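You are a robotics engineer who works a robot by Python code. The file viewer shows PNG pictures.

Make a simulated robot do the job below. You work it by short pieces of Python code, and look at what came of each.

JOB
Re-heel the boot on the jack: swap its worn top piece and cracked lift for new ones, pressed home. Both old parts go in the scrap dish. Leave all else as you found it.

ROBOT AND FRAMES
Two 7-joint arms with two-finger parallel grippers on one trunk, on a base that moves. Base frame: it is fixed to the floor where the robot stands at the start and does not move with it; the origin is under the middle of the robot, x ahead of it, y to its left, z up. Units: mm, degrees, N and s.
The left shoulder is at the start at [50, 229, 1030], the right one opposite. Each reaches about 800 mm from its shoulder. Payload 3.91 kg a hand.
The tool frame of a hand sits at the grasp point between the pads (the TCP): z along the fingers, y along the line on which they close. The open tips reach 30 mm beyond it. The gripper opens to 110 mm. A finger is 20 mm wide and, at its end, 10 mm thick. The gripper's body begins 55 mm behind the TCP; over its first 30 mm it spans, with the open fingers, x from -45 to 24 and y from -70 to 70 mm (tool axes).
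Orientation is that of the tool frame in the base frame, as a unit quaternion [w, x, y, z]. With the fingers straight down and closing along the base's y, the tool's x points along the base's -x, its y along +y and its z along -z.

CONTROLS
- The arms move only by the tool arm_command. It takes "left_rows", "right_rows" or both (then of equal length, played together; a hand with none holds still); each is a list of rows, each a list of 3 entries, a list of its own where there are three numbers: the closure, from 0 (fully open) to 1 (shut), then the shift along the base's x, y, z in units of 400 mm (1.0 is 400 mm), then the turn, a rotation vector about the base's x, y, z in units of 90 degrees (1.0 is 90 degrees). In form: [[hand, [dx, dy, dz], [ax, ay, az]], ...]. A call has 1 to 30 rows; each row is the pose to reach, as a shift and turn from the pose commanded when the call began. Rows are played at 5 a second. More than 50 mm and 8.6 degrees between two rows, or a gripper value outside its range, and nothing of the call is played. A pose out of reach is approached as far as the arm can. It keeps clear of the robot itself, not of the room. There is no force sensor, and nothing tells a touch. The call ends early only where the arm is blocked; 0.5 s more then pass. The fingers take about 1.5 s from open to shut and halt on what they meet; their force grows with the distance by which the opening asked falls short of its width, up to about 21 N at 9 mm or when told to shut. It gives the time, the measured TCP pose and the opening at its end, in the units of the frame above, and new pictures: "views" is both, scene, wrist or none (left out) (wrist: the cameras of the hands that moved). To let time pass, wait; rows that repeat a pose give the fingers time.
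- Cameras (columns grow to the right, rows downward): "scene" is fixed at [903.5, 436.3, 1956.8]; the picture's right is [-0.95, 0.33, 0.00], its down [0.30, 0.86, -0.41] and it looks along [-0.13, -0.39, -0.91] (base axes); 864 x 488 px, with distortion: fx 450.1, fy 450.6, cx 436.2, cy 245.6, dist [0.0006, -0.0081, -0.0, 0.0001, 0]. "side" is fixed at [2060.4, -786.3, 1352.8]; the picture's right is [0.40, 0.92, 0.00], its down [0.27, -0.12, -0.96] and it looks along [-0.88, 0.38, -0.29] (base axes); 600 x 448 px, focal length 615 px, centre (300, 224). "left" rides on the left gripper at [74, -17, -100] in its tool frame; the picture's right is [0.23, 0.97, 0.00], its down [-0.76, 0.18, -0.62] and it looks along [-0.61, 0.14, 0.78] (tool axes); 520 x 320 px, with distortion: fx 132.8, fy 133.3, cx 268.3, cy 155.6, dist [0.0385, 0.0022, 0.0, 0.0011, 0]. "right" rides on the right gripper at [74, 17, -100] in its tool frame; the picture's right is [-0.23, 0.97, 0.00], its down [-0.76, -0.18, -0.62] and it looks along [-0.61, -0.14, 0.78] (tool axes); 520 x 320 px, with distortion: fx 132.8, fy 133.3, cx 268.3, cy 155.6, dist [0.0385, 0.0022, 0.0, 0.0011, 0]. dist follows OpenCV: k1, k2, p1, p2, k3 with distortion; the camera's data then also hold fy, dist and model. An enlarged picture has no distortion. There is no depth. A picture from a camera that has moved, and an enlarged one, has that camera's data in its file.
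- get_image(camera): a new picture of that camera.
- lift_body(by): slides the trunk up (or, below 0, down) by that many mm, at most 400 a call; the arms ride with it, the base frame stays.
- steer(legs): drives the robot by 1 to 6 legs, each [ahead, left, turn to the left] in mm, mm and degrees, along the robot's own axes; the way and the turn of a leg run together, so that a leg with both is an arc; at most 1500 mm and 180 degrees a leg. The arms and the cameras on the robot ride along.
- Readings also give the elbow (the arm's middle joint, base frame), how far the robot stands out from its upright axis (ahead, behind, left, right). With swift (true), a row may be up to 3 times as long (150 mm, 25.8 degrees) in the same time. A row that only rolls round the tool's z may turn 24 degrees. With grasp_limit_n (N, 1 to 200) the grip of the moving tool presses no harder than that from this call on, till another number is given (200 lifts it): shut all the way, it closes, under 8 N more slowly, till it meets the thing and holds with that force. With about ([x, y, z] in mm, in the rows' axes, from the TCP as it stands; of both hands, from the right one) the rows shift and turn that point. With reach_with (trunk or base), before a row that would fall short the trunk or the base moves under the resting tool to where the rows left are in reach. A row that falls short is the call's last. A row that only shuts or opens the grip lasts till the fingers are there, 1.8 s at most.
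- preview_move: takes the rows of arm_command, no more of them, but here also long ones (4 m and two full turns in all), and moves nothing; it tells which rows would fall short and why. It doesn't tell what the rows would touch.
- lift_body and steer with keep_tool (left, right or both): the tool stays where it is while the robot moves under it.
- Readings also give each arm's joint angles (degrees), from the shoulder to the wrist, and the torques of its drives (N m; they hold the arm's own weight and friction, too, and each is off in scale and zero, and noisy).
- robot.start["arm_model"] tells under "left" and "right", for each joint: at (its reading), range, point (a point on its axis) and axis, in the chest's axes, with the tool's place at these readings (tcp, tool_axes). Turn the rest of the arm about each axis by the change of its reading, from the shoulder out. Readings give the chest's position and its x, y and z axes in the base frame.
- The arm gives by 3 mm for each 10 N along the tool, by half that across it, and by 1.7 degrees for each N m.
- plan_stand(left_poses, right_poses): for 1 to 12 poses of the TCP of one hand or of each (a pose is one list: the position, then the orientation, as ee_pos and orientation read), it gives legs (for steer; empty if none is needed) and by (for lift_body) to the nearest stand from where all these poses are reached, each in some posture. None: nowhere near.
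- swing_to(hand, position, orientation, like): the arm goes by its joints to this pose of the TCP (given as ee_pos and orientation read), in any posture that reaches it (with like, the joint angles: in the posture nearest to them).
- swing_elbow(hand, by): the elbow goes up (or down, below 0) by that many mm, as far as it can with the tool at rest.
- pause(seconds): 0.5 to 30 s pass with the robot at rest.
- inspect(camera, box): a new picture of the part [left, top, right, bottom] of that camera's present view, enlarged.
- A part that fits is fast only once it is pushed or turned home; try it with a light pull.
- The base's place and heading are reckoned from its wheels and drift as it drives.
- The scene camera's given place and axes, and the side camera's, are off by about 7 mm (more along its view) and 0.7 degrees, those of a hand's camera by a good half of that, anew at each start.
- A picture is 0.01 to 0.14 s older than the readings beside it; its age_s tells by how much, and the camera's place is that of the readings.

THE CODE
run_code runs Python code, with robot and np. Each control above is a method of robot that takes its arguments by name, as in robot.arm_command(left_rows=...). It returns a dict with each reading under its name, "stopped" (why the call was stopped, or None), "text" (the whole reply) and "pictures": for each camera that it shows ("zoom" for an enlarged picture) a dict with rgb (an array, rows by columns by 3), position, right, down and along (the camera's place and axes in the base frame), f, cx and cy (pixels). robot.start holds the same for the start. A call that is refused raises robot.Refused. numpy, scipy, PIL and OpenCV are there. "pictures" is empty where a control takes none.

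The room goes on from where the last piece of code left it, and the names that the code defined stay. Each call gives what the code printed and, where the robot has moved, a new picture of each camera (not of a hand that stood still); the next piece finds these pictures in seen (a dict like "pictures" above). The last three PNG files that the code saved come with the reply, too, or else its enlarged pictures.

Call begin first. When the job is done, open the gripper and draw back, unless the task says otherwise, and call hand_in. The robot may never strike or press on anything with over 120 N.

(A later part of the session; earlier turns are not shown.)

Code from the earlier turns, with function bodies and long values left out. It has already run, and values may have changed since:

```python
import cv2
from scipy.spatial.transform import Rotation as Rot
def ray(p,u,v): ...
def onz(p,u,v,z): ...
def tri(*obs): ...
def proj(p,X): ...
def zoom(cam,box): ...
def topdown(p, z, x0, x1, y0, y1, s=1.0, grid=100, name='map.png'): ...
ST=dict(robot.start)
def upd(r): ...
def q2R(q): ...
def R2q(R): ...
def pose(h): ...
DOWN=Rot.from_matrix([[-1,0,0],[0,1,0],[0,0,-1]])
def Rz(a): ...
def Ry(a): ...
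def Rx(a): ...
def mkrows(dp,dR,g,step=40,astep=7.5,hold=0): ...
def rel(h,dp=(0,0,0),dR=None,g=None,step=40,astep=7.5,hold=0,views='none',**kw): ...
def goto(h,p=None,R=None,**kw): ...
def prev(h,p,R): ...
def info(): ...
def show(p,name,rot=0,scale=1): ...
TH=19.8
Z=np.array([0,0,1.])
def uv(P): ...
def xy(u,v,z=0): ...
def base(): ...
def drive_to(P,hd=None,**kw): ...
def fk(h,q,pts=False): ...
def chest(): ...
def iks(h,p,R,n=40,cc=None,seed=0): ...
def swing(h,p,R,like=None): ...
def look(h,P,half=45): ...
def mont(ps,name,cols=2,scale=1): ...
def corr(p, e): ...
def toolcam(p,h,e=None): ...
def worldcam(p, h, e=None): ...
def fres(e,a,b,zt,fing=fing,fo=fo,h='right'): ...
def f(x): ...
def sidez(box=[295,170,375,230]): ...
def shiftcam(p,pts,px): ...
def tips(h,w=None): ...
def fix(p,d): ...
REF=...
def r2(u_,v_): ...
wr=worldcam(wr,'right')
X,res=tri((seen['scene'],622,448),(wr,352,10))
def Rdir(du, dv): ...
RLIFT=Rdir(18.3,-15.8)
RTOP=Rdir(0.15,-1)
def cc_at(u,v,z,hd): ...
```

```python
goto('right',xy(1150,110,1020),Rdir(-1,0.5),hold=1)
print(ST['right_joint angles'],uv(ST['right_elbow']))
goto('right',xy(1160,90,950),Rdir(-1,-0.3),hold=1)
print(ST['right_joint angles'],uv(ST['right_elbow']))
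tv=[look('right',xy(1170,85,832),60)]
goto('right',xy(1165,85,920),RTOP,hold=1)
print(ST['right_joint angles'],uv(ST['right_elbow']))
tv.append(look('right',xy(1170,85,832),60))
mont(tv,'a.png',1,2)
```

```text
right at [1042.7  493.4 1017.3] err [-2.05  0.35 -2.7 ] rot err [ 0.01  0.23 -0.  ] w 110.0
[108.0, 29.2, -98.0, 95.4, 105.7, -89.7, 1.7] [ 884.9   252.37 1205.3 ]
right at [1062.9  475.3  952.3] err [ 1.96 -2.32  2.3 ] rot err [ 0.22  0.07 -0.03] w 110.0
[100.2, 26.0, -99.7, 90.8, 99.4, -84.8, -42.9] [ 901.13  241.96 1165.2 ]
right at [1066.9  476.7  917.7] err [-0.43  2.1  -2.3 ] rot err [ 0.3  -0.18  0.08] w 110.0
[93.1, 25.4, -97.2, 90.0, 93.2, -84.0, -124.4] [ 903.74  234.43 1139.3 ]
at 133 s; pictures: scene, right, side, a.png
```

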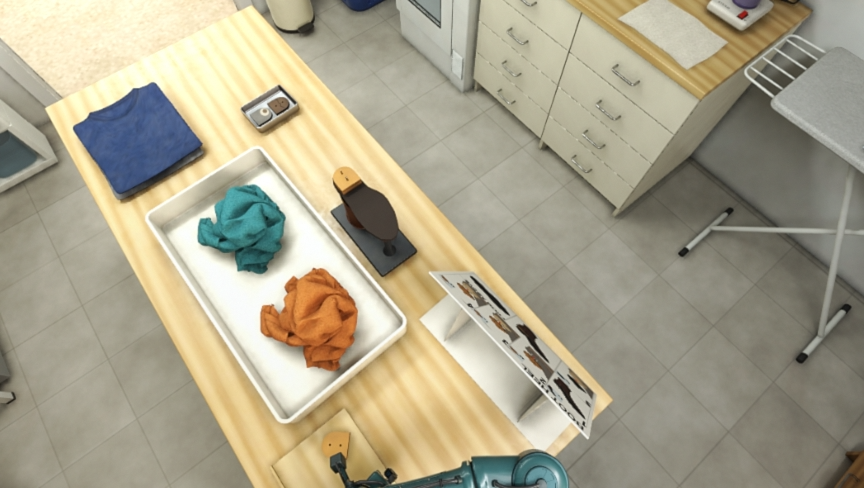

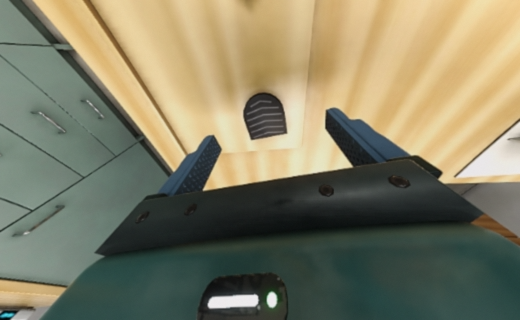

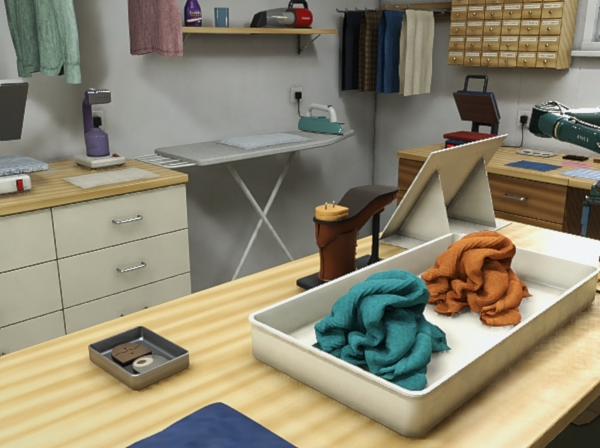

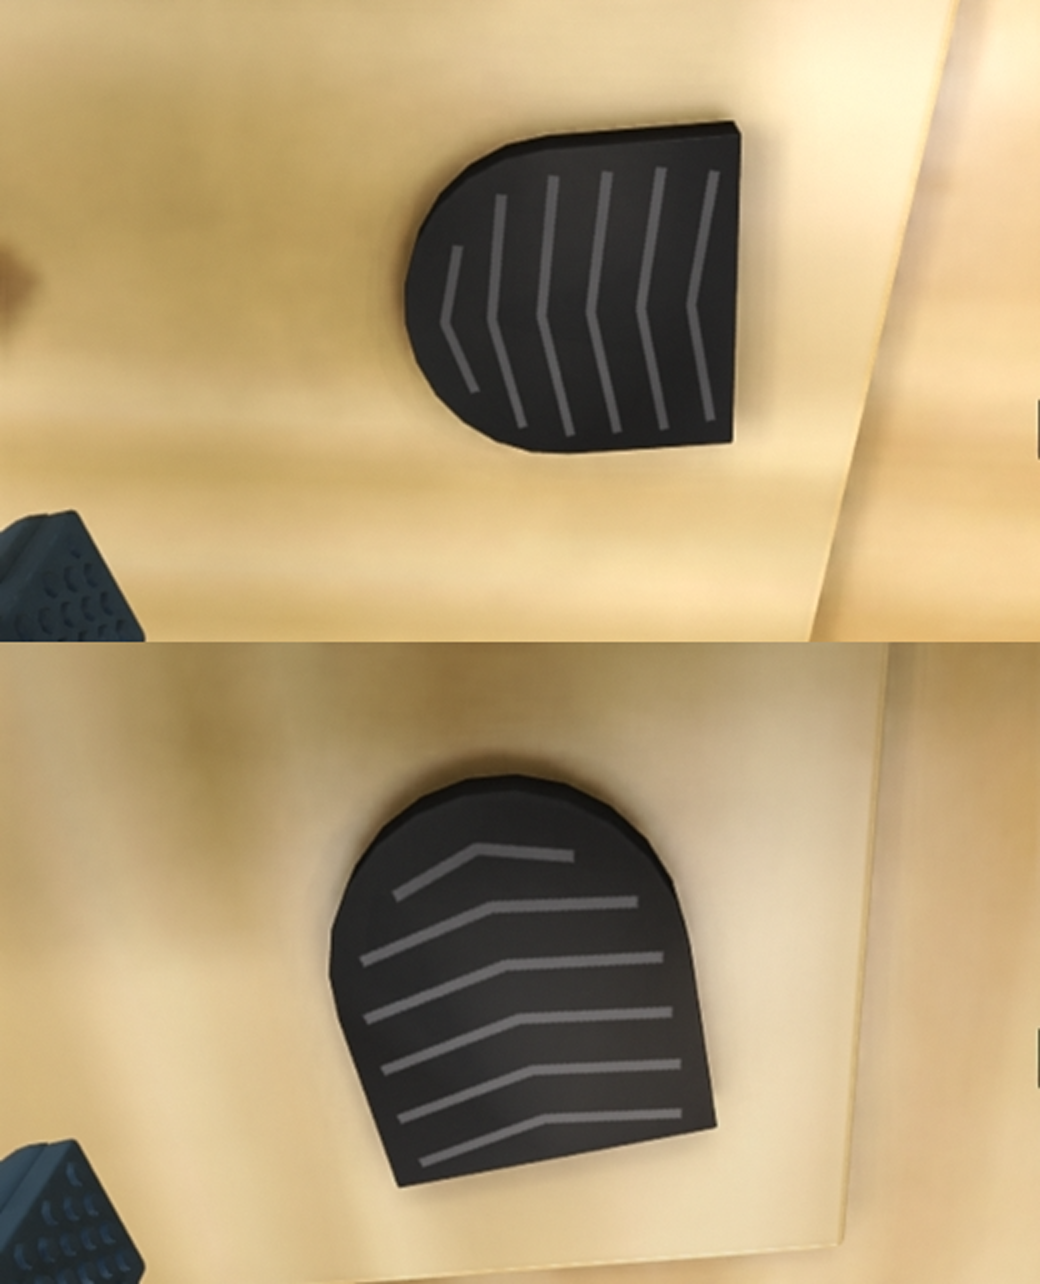

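```python
w0,w1=[worldcam(t,'right') for t in tv]
prs=[((732,441),(399,545)),((740,134),(717,484)),((445,321),(478,207)),((691,305),(544,477))]
PT=[]
for a,b in prs:
    X,res=tri((w0,a[0]/2,a[1]/2),(w1,b[0]/2,b[1]/2));print(uv(X),res);PT.append(X)
for z in (830,832,834,836):
    A=onz(w1,399/2,545/2,z);B=onz(w1,717/2,484/2,z);A0=onz(w0,732/2,441/2,z);B0=onz(w0,740/2,134/2,z)
    print(z,uv(A),uv(B),np.linalg.norm(A-B),np.linalg.norm(A0-B0),np.degrees(np.arctan2(*uv(A-B)[1::-1])),np.degrees(np.arctan2(*uv(A0-B0)[1::-1])))
```

```text
[1194.42  125.76  839.85] [0.14 0.14]
[1140.15  118.36  839.54] [0.08 0.08]
[1174.14   70.74  840.24] [0.25 0.25]
[1168.44  114.21  840.49] [0.12 0.12]
830 [1196.58  131.91  830.  ] [1139.01  123.71  830.  ] 58.1452541224979 57.2780339718844 8.099877149194075 7.695206044151136
832 [1196.16  130.68  832.  ] [1139.24  122.58  832.  ] 57.49917808879537 56.74310685718488 8.099877149194 7.6952060441510675
834 [1195.75  129.45  834.  ] [1139.46  121.44  834.  ] 56.853102055092684 56.20817974248518 8.099877149194127 7.69520604415115
836 [1195.34  128.23  836.  ] [1139.69  120.31  836.  ] 56.20702602138994 55.67325262778541 8.099877149194159 7.6952060441510834
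at 133 s; pictures: none, as the robot has not moved
```

```python
def rect_tool(p,h,z,s=10,xr=(-40,45),yr=(-42,42),grid=True):
    q=toolcam(p,h);H=int((xr[1]-xr[0])*s);W=int((yr[1]-yr[0])*s)
    xs=xr[1]-np.arange(H)/s;ys=yr[0]+np.arange(W)/s
    XX,YY=np.meshgrid(xs,ys,indexing='ij')
    u=proj(q,np.stack([XX.ravel(),YY.ravel(),np.full(XX.size,z)],1)).astype(np.float32)
    im=cv2.remap(np.ascontiguousarray(p['rgb']),u[:,0].reshape(H,W),u[:,1].reshape(H,W),cv2.INTER_CUBIC)
    if grid:
        for x in range(-40,50,10):
            r=int((xr[1]-x)*s);cv2.line(im,(0,r),(12,r),(255,0,0),1);cv2.putText(im,str(x),(14,r+4),0,0.4,(255,0,0),1)
        for y in range(-40,50,10):
            c=int((y-yr[0])*s);cv2.line(im,(c,0),(c,12),(255,0,0),1);cv2.putText(im,str(y),(c-8,24),0,0.4,(255,0,0),1)
    return im
goto('right',xy(1170.5,97,885),Rz(-0.5)*RTOP,g=0.3,step=15,hold=2)
zt=zoom('right',[215,65,325,175]);zt['tool']=pose('right')
mont([rect_tool(REF['wrist'],'right',23),rect_tool(zt,'right',pose('right')[0][2]-837)],'a.png')
show(zt,'b.png',0,2)
```

```text
right at [1068.1  488.5  886.2] err [-0.34  0.74  1.2 ] rot err [-0.   -0.   -0.09] w 76.9
at 134 s; pictures: scene, right, side, a.png, b.png
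```

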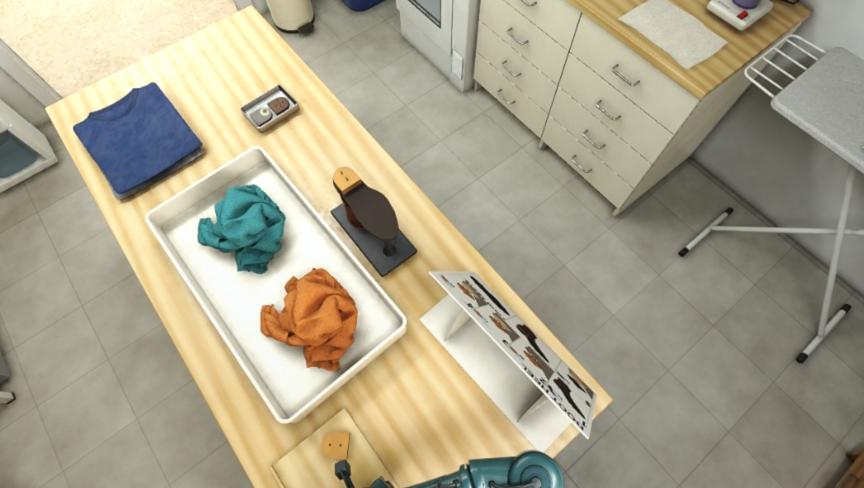

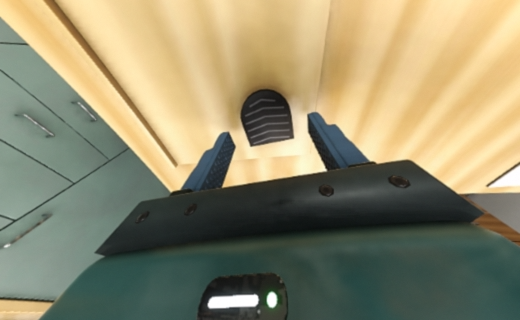

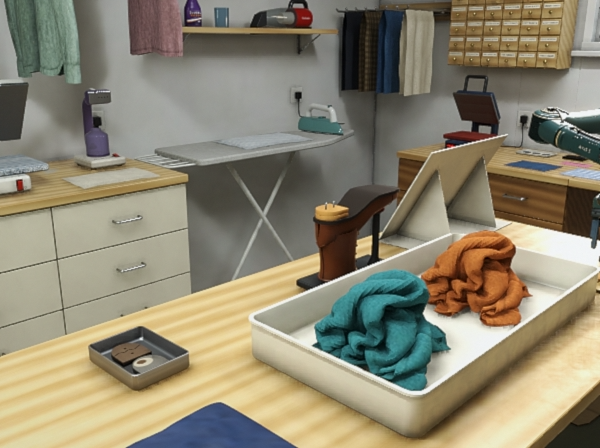

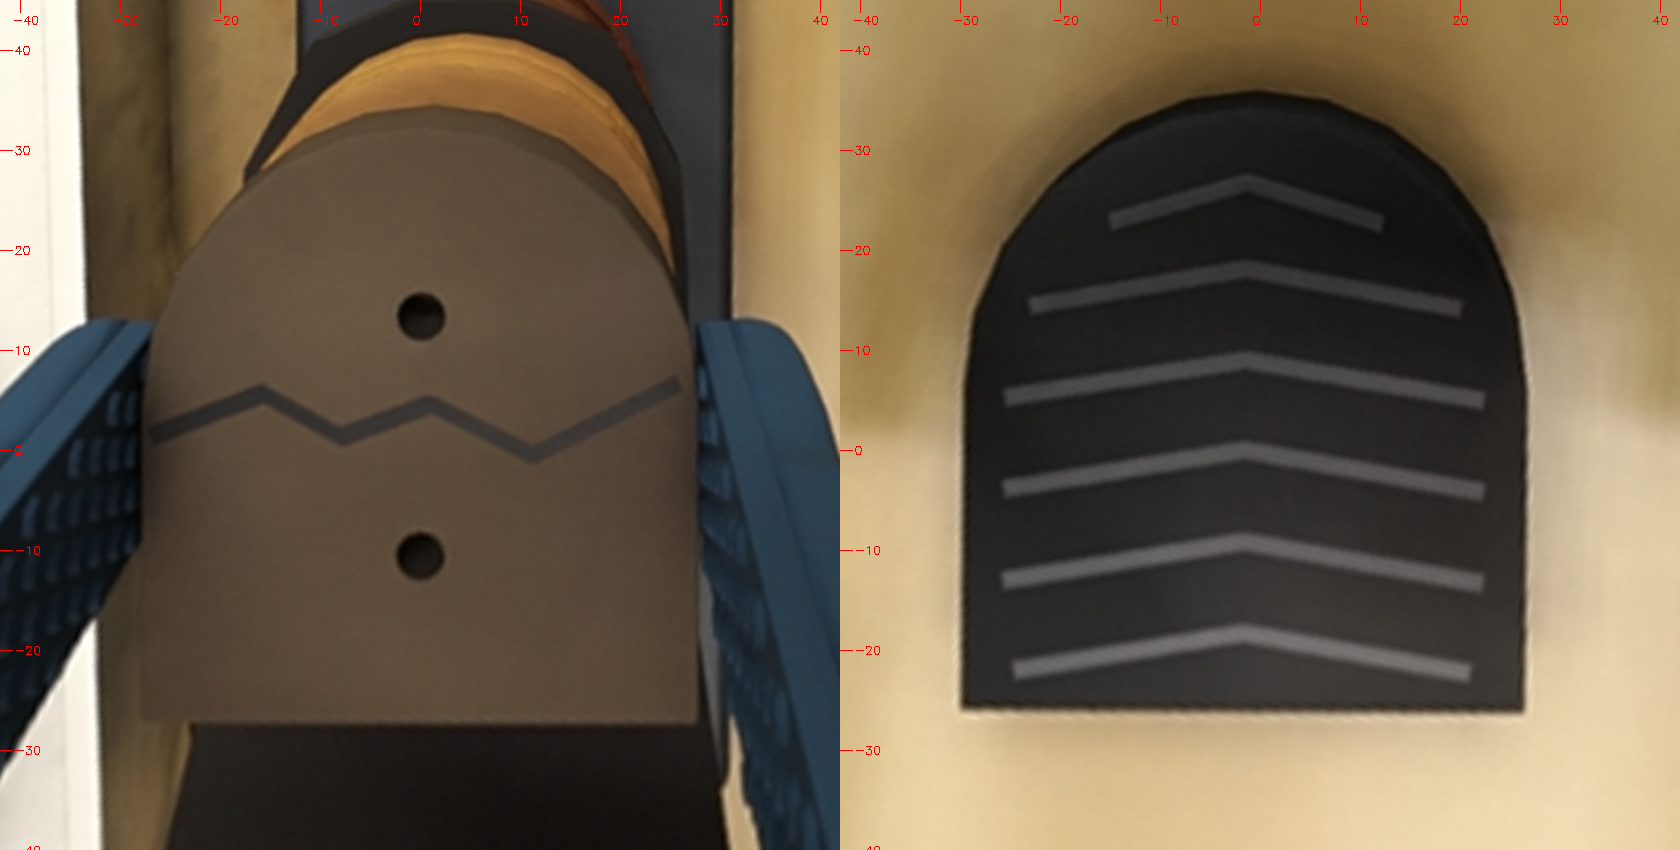

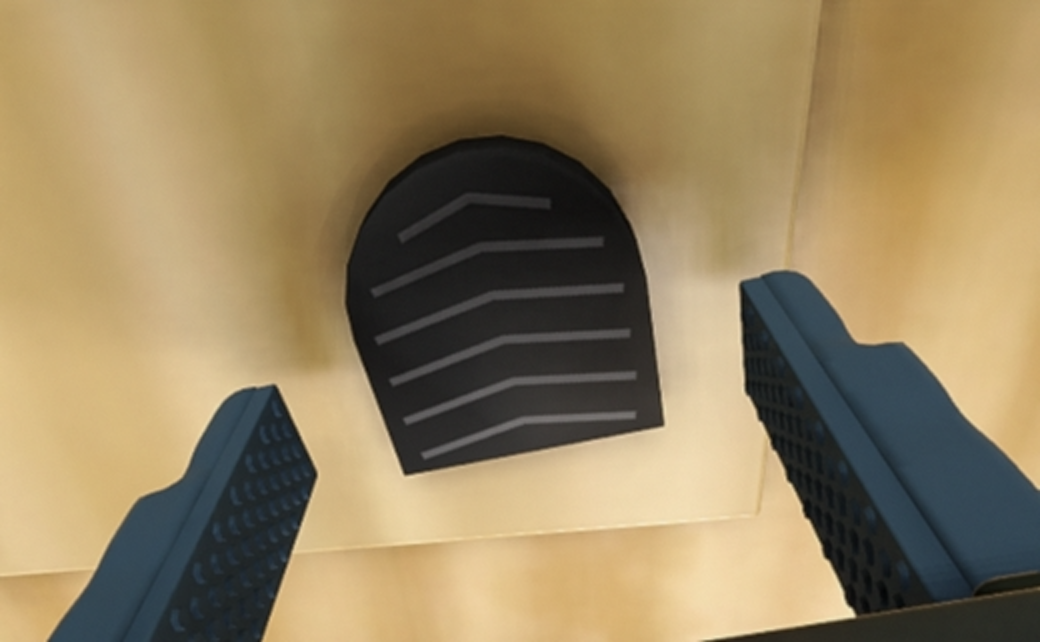

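```python
def trel(h,d,yaw=0,**kw):
    R=pose(h)[1];return rel(h,R.apply(d),Rot.from_rotvec(R.apply([0,0,yaw]),degrees=True),**kw)
trel('right',[2.5,-1.5,14],step=5,hold=1)
trel('right',[0,0,8],step=3,hold=2)
rel('right',g=0.43,hold=3)
print(uv(pose('right')[0]))
zt=zoom('right',[215,65,325,175]);zt['tool']=pose('right')
mont([rect_tool(REF['wrist'],'right',23),rect_tool(zt,'right',25)],'a.png')
show(look('left',xy(1170,95,836),28),'b.png',2,2)
```

```text
[1171.48   95.42  863.1 ]
at 137 s; pictures: scene, right, side, a.png, b.png
```

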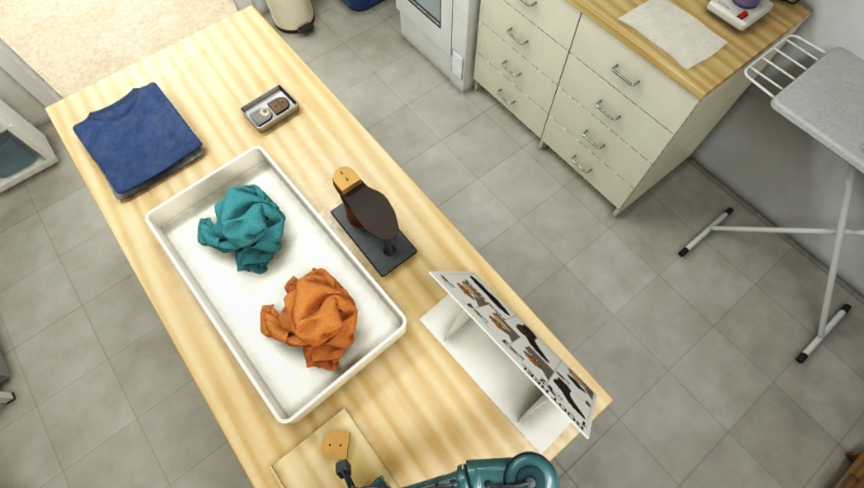

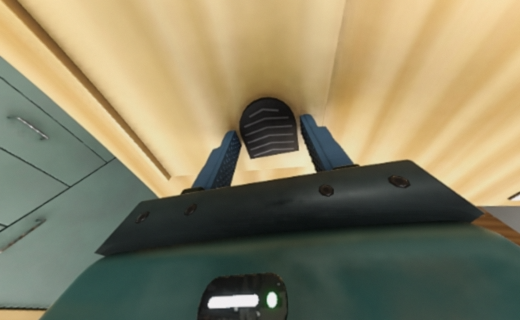

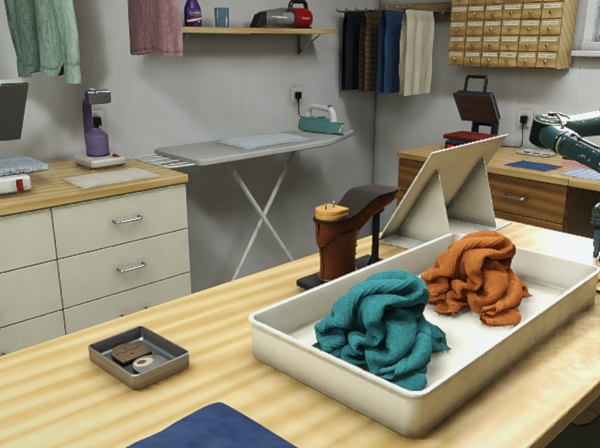

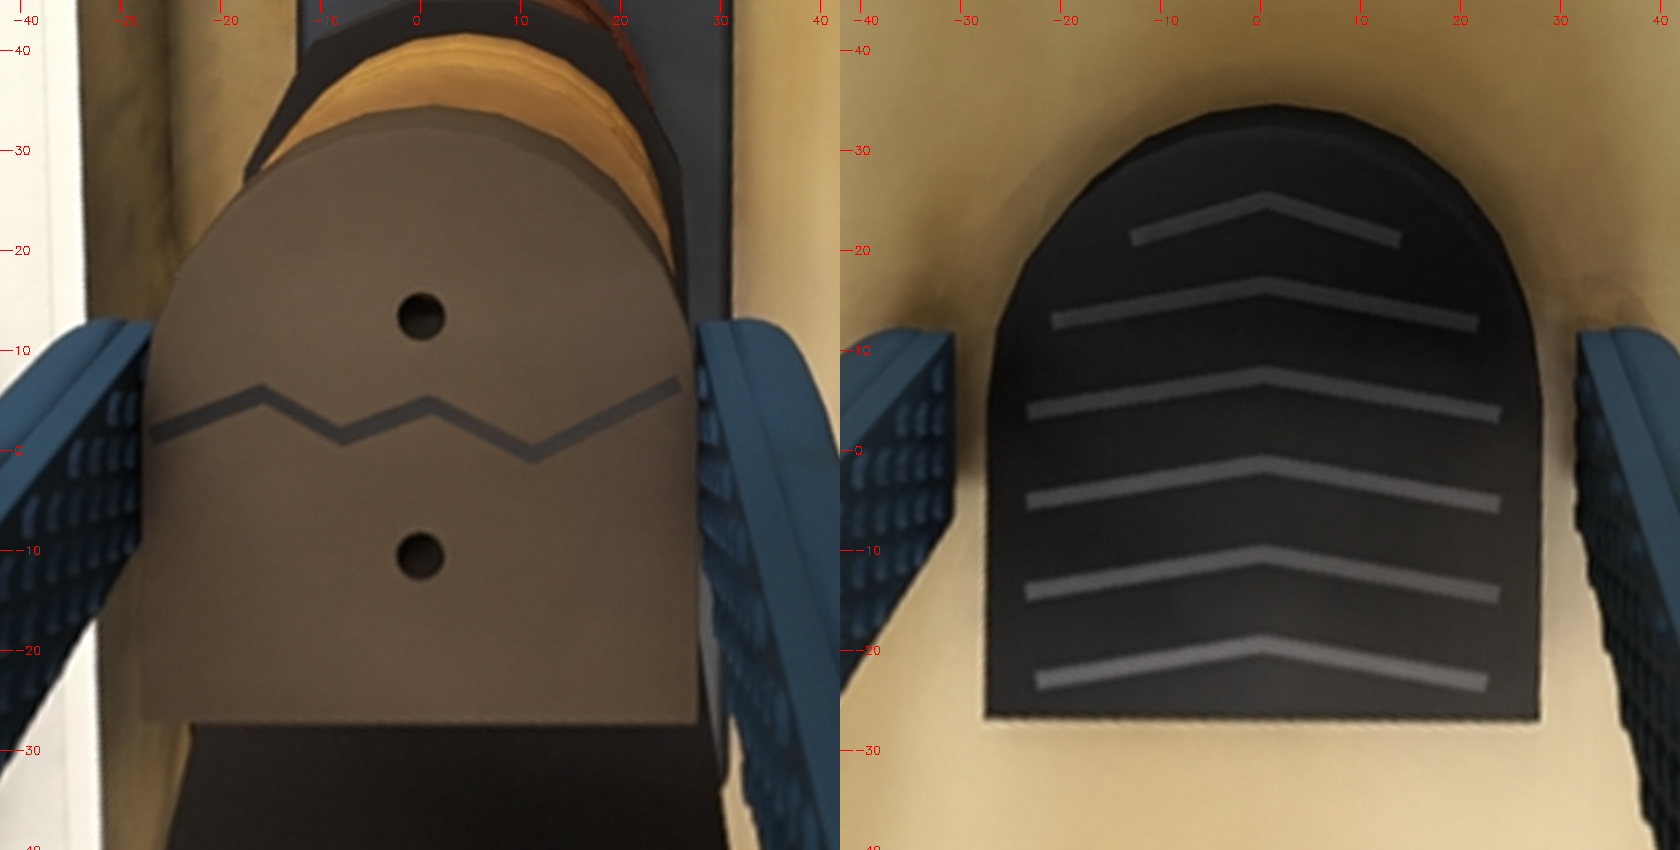

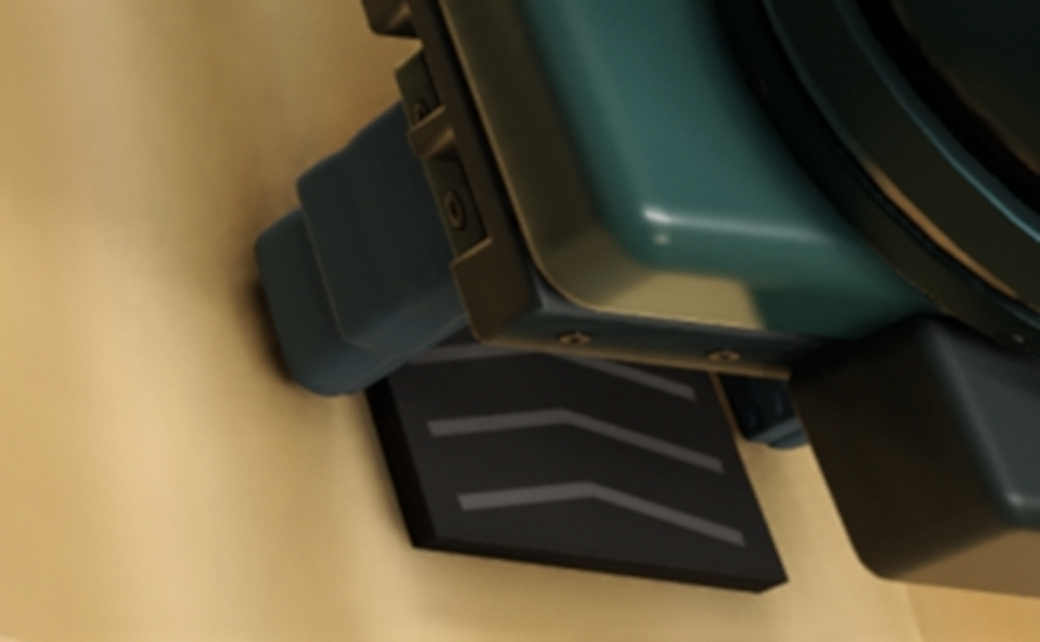

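```python
trel('right',[0,0.3,2],hold=2)
rel('right',g=1.0,hold=3);print(uv(pose('right')[0]),ST['right_width'])
rel('right',[0,0,15],step=4)
rel('right',[0,0,60],step=15,hold=1);print(uv(pose('right')[0]),ST['right_width'])
zt=zoom('right',[215,65,325,175]);zt['tool']=pose('right');TOPHELD=zt
mont([rect_tool(REF['wrist'],'right',23),rect_tool(zt,'right',23)],'a.png')
```

```text
[1172.49   94.1   862.1 ] 55.3
[1171.61   94.31  936.9 ] 55.3
at 141 s; pictures: scene, right, side, a.png
```

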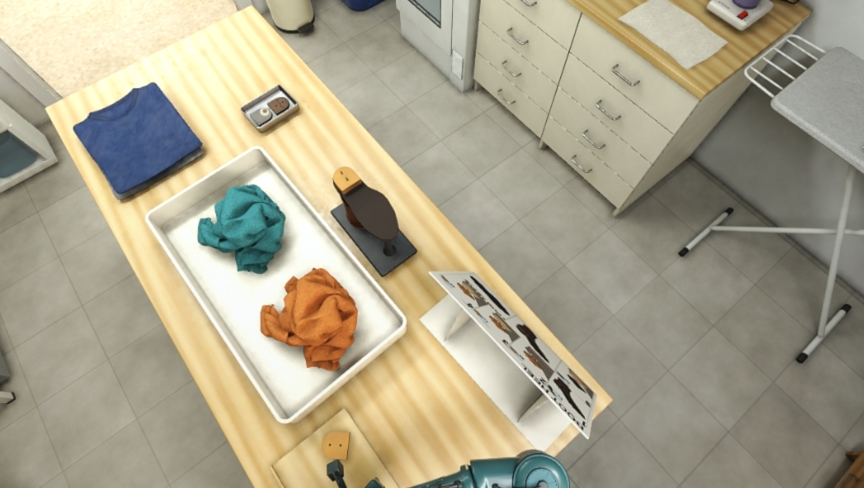

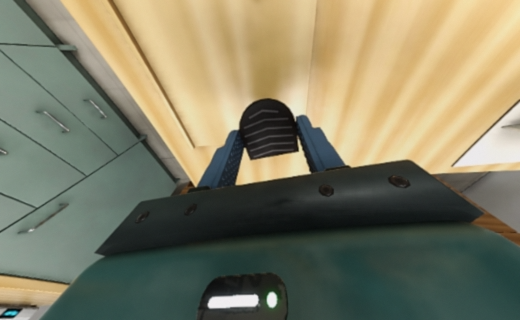

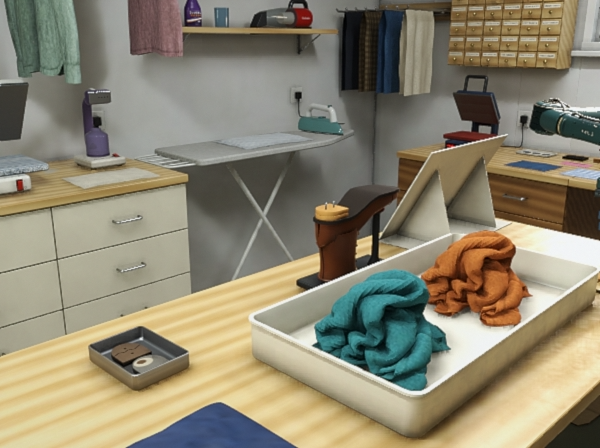

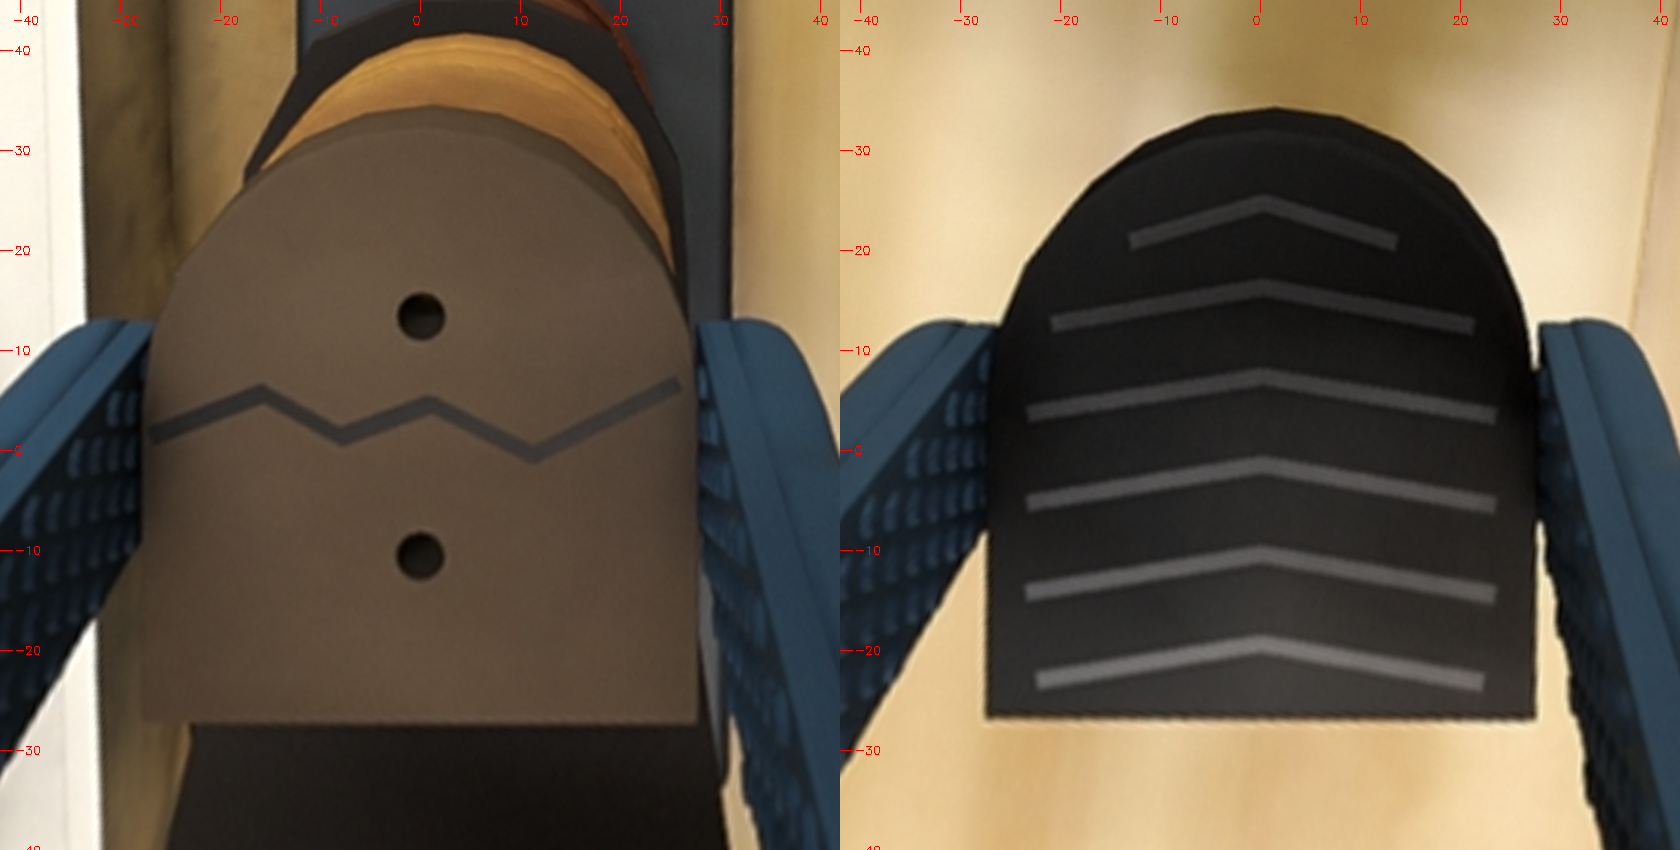

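```python
goto('right',xy(1120,130,1080),Rdir(-1,-0.3))
goto('right',xy(1070,150,1200),Rdir(-1,0.2))
print(ST['right_joint angles'],uv(ST['right_elbow']))
drive_to(xy(1030,565))
print(uv(pose('left')[0]),ST['left_joint angles'])
prev('left',xy(1175,20,1000),Rdir(-1,0))
```

```text
right at [1010.6  501.5 1080.6] err [ 0.85 -0.2   0.6 ] rot err [-0.11 -0.04  0.23] w 55.3
right at [ 954.7  505.  1200.5] err [-1.23  1.42  0.5 ] rot err [-0.02  0.23 -0.11] w 55.3
[130.1, 38.0, -96.4, 90.7, 122.3, -107.6, -22.5] [ 844.52  324.73 1288.4 ]
base [773.5 881.8 -70.3] uv [1026.47  567.65    0.  ]
[1259.89  183.05 1309.9 ] [155.5, 41.9, -109.5, 88.4, -53.8, 106.6, -134.6]
every row is in reach
at 148 s; pictures: scene, right, left, side
```

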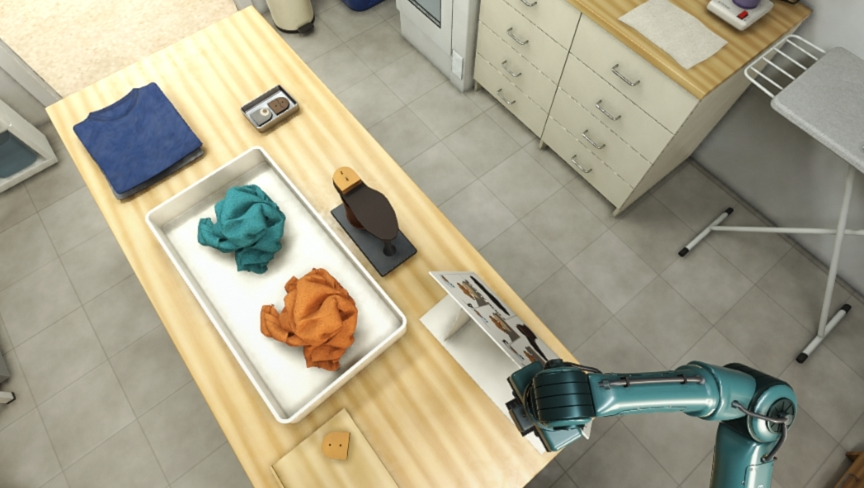

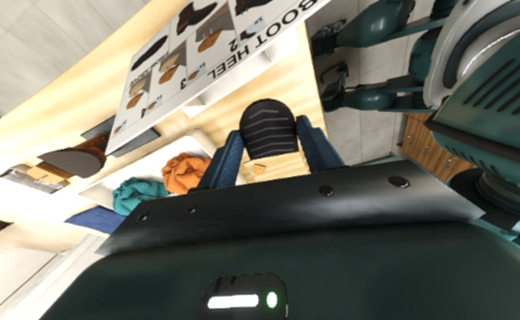

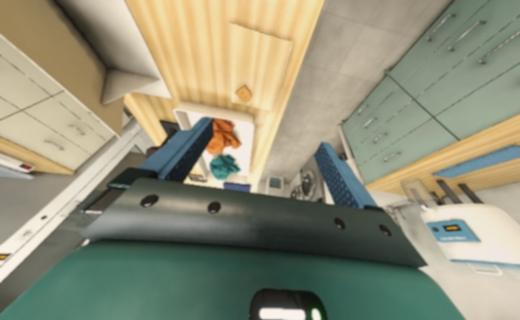

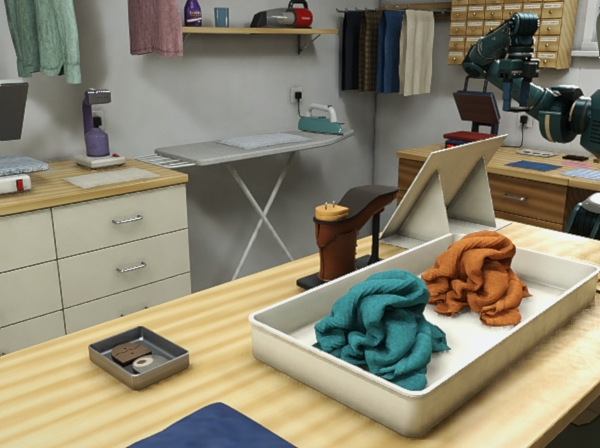

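```python
goto('left',xy(1180,10,1020),Rdir(-1,0),hold=1)
print(ST['left_joint angles'],uv(ST['left_elbow']))
goto('left',xy(1180,-35,950),Rdir(-0.5,-1),hold=1)
lv=[look('left',xy(1178,-50,838),55)]
goto('left',xy(1178,-48,915),RLIFT,hold=1)
print(ST['left_joint angles'],uv(ST['left_elbow']),ST['chest position'],uv(pose('right')[0]))
lv.append(look('left',xy(1178,-50,838),55))
mont(lv,'a.png',1,2)
```

```text
left at [1105.8  407.1 1020.2] err [-1.05 -2.02  0.2 ] rot err [0.21 0.15 0.12] w 109.8
[118.6, 20.5, -124.6, 70.3, -56.2, 79.3, -51.5] [1352.28  251.92 1252.8 ]
left at [1122.5  366.1  950. ] err [ 0.4  -0.68  0.  ] rot err [ 0.14 -0.33  0.12] w 109.8
left at [1125.6  354.4  913.9] err [ 0.98  0.53 -1.1 ] rot err [-0.09  0.13  0.03] w 109.8
[102.5, 12.5, -126.1, 50.5, -58.2, 73.5, 78.8] [1307.53  215.   1180.1 ] [775.7, 880.7, 1123.5] [ 847.96  146.21 1198.7 ]
at 156 s; pictures: scene, left, side, a.png
```

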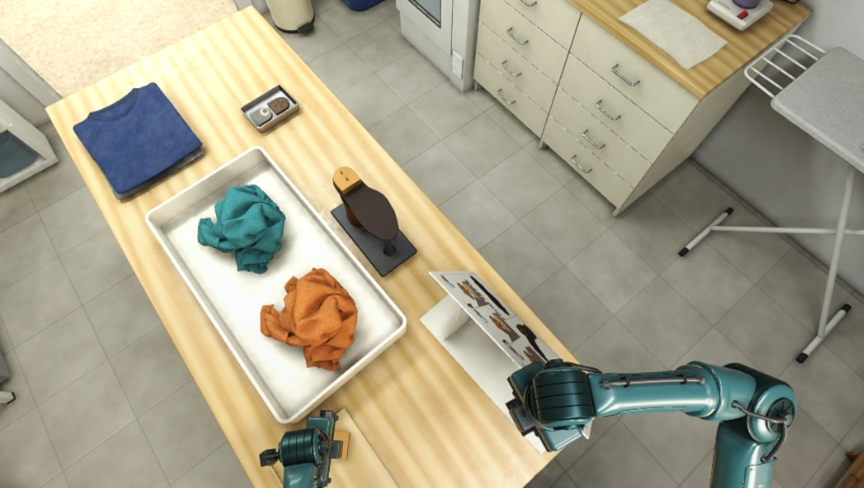

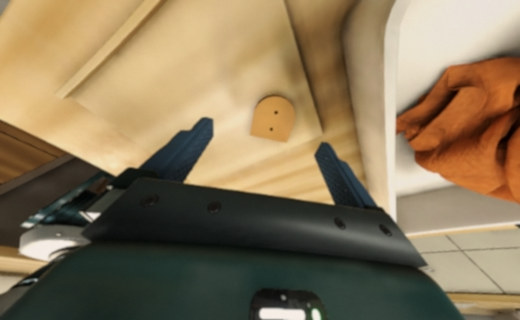

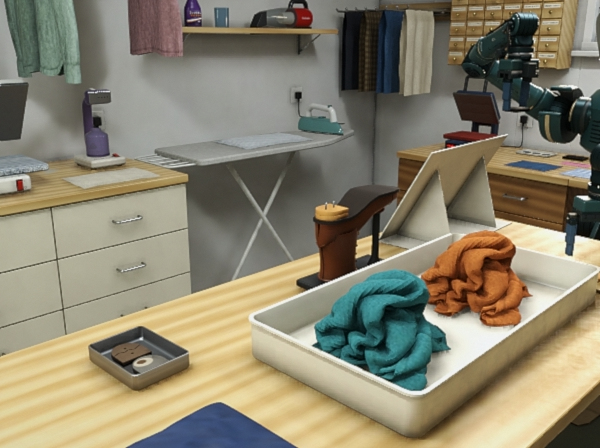

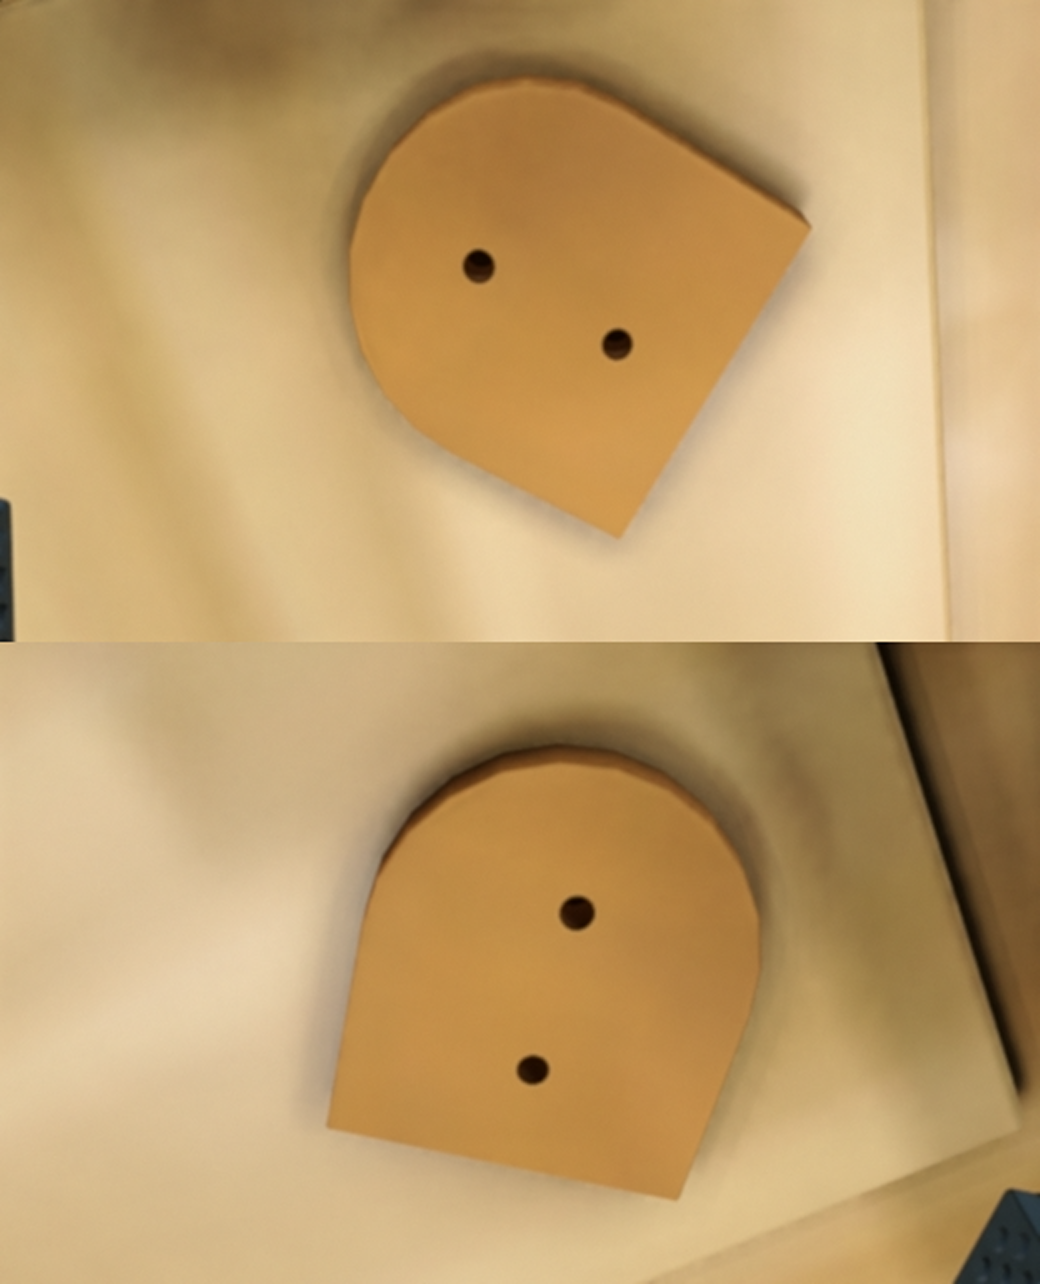

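```python
w0,w1=[worldcam(t,'left') for t in lv]
prs=[((620,539),(327,485)),((812,227),(679,558)),((478,266),(577,271)),((617,344),(533,428))]
PL=[]
for a,b in prs:
    X,res=tri((w0,a[0]/2,a[1]/2),(w1,b[0]/2,b[1]/2));print(uv(X),res);PL.append(X)
for z in (836,838,840):
    A,B,H1,H2=[onz(w1,p[1][0]/2,p[1][1]/2,z) for p in prs]
    print(z,uv((A+B)/2),np.linalg.norm(A-B),np.linalg.norm(H1-H2),np.degrees(np.arctan2(*uv(A-B)[1::-1]))-90,np.degrees(np.arctan2(*uv(H1-H2)[1::-1])))
A,B,H1,H2=[onz(w1,p[1][0]/2,p[1][1]/2,838) for p in prs]
d=np.cross(A-B,Z);d/=np.linalg.norm(d);print(uv(d))
RLIFT=Rdir(*uv(d)[:2]);G=(A+B)/2+27.5*d
goto('left',[G[0],G[1],880],RLIFT,g=0.3,step=12,hold=2)
zl=zoom('left',[215,65,325,175]);zl['tool']=pose('left')
mont([rect_tool(REF['wrist'],'right',23),rect_tool(zl,'left',pose('left')[0][2]-838)],'a.png')
```

```text
[1171.44  -12.4   837.83] [0.08 0.08]
[1134.55  -54.57  838.27] [0.19 0.19]
[1183.78  -60.58  838.32] [0.03 0.03]
[1165.66  -44.64  838.39] [0.04 0.04]
836 [1151.9   -33.05  836.  ] 56.82561430158838 24.48180119813663 -41.34446953285604 -41.29135299294354
838 [1152.99  -33.63  838.  ] 56.15800587716723 24.194179904011612 -41.34446953285598 -41.2913529929434
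840 [1154.08  -34.21  840.  ] 55.49039745274612 23.906558609886382 -41.3444695328559 -41.291352992943445
[ 0.75 -0.66  0.  ]
left at [1121.3  348.8  881. ] err [-0.5  -0.02  1.  ] rot err [-0.13 -0.09 -0.24] w 77.3
at 157 s; pictures: scene, left, side, a.png
```

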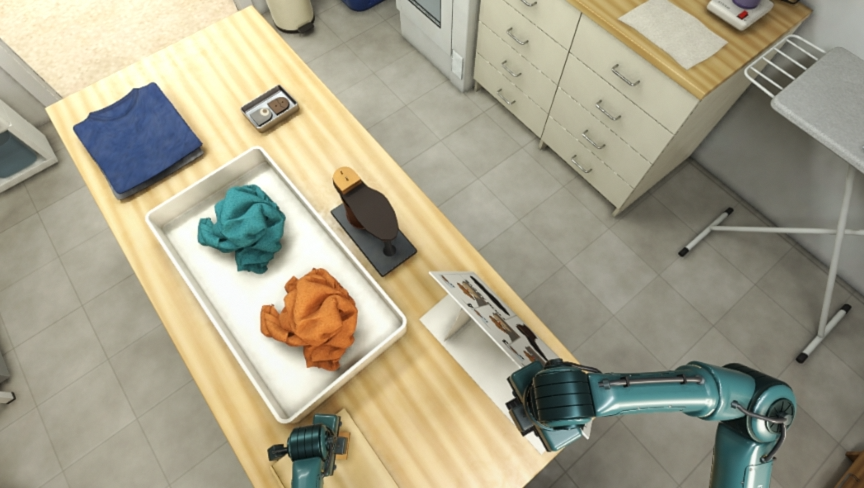

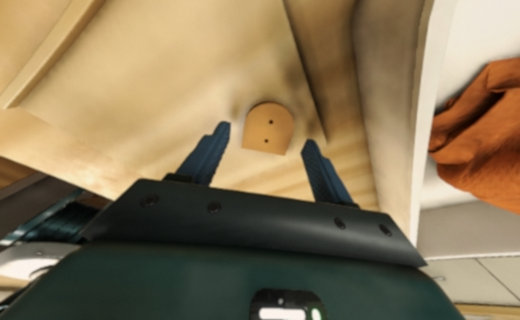

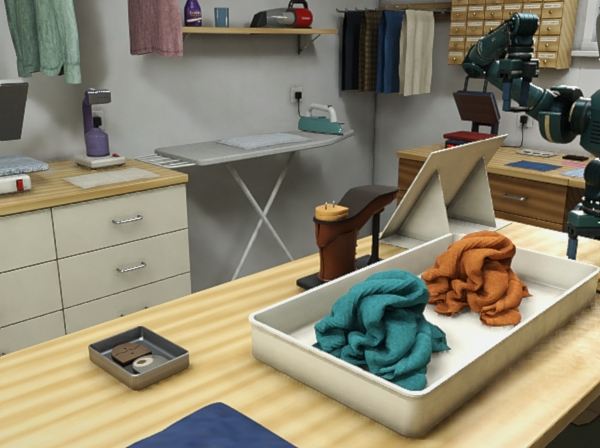

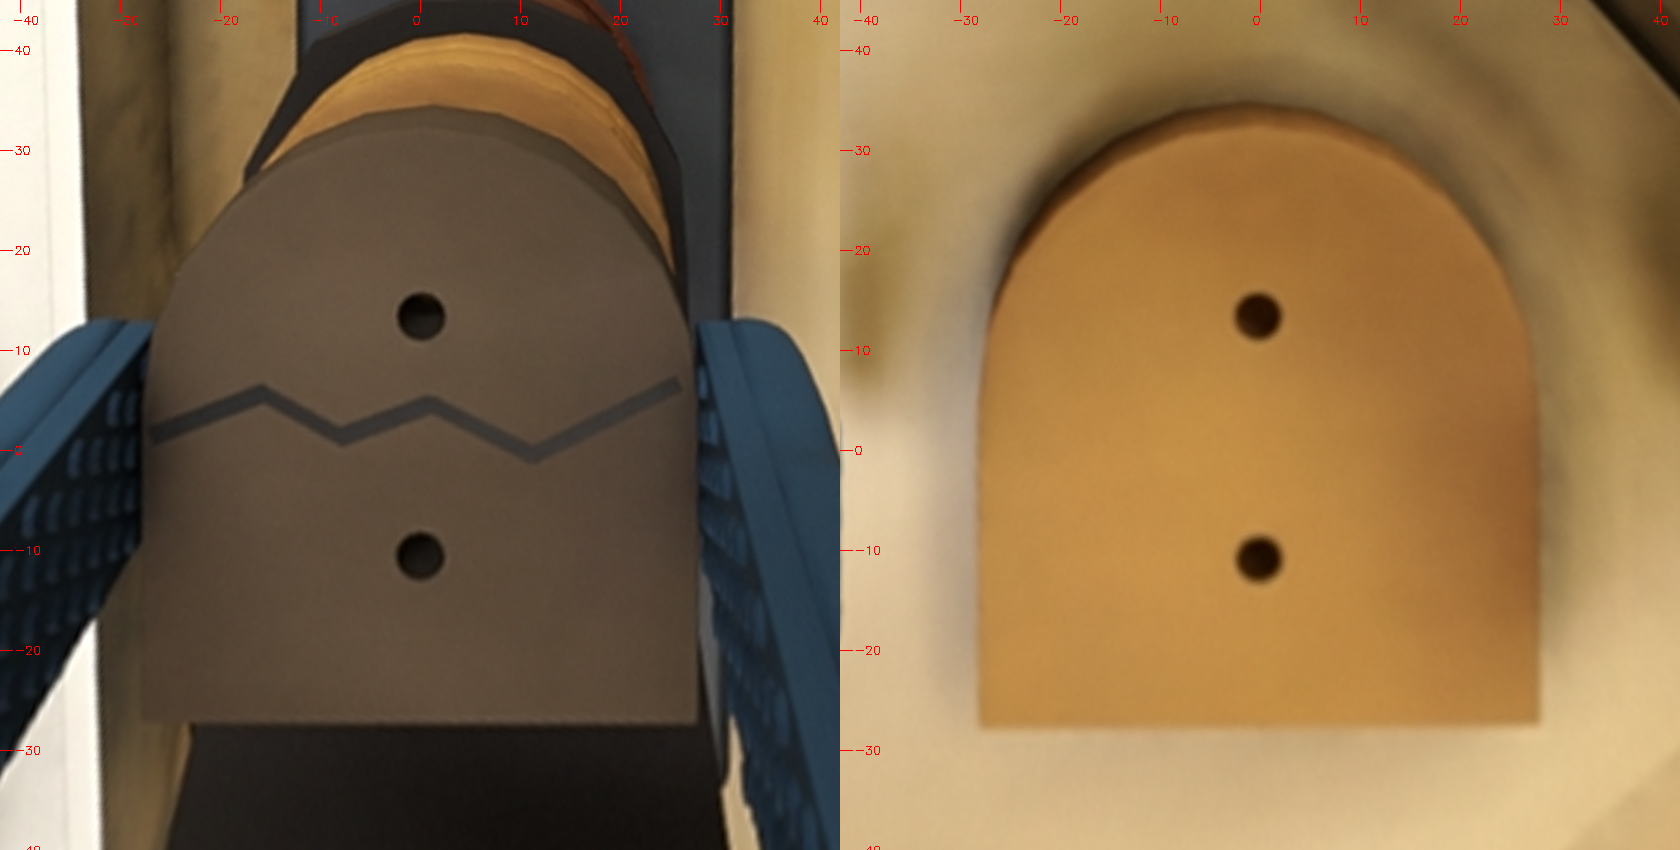

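```python
trel('left',[0,0,20],step=4,hold=2)
rel('left',g=0.43,hold=3);print(uv(pose('left')[0]))
z1_=zoom('left',[215,65,325,175])
rel('left',g=1.0,hold=3);print(uv(pose('left')[0]),ST['left_width'])
rel('left',[0,0,15],step=4)
rel('left',[0,0,60],step=15,hold=1);print(uv(pose('left')[0]),ST['left_width'])
LIFTHELD=zoom('left',[215,65,325,175])
mont([rect_tool(z1_,'left',23),rect_tool(LIFTHELD,'left',23)],'a.png')
```

```text
[1173.36  -52.57  860.9 ]
[1173.27  -52.54  860.9 ] 55.1
[1173.09  -50.67  936.6 ] 55.1
at 164 s; pictures: scene, left, side, a.png
```

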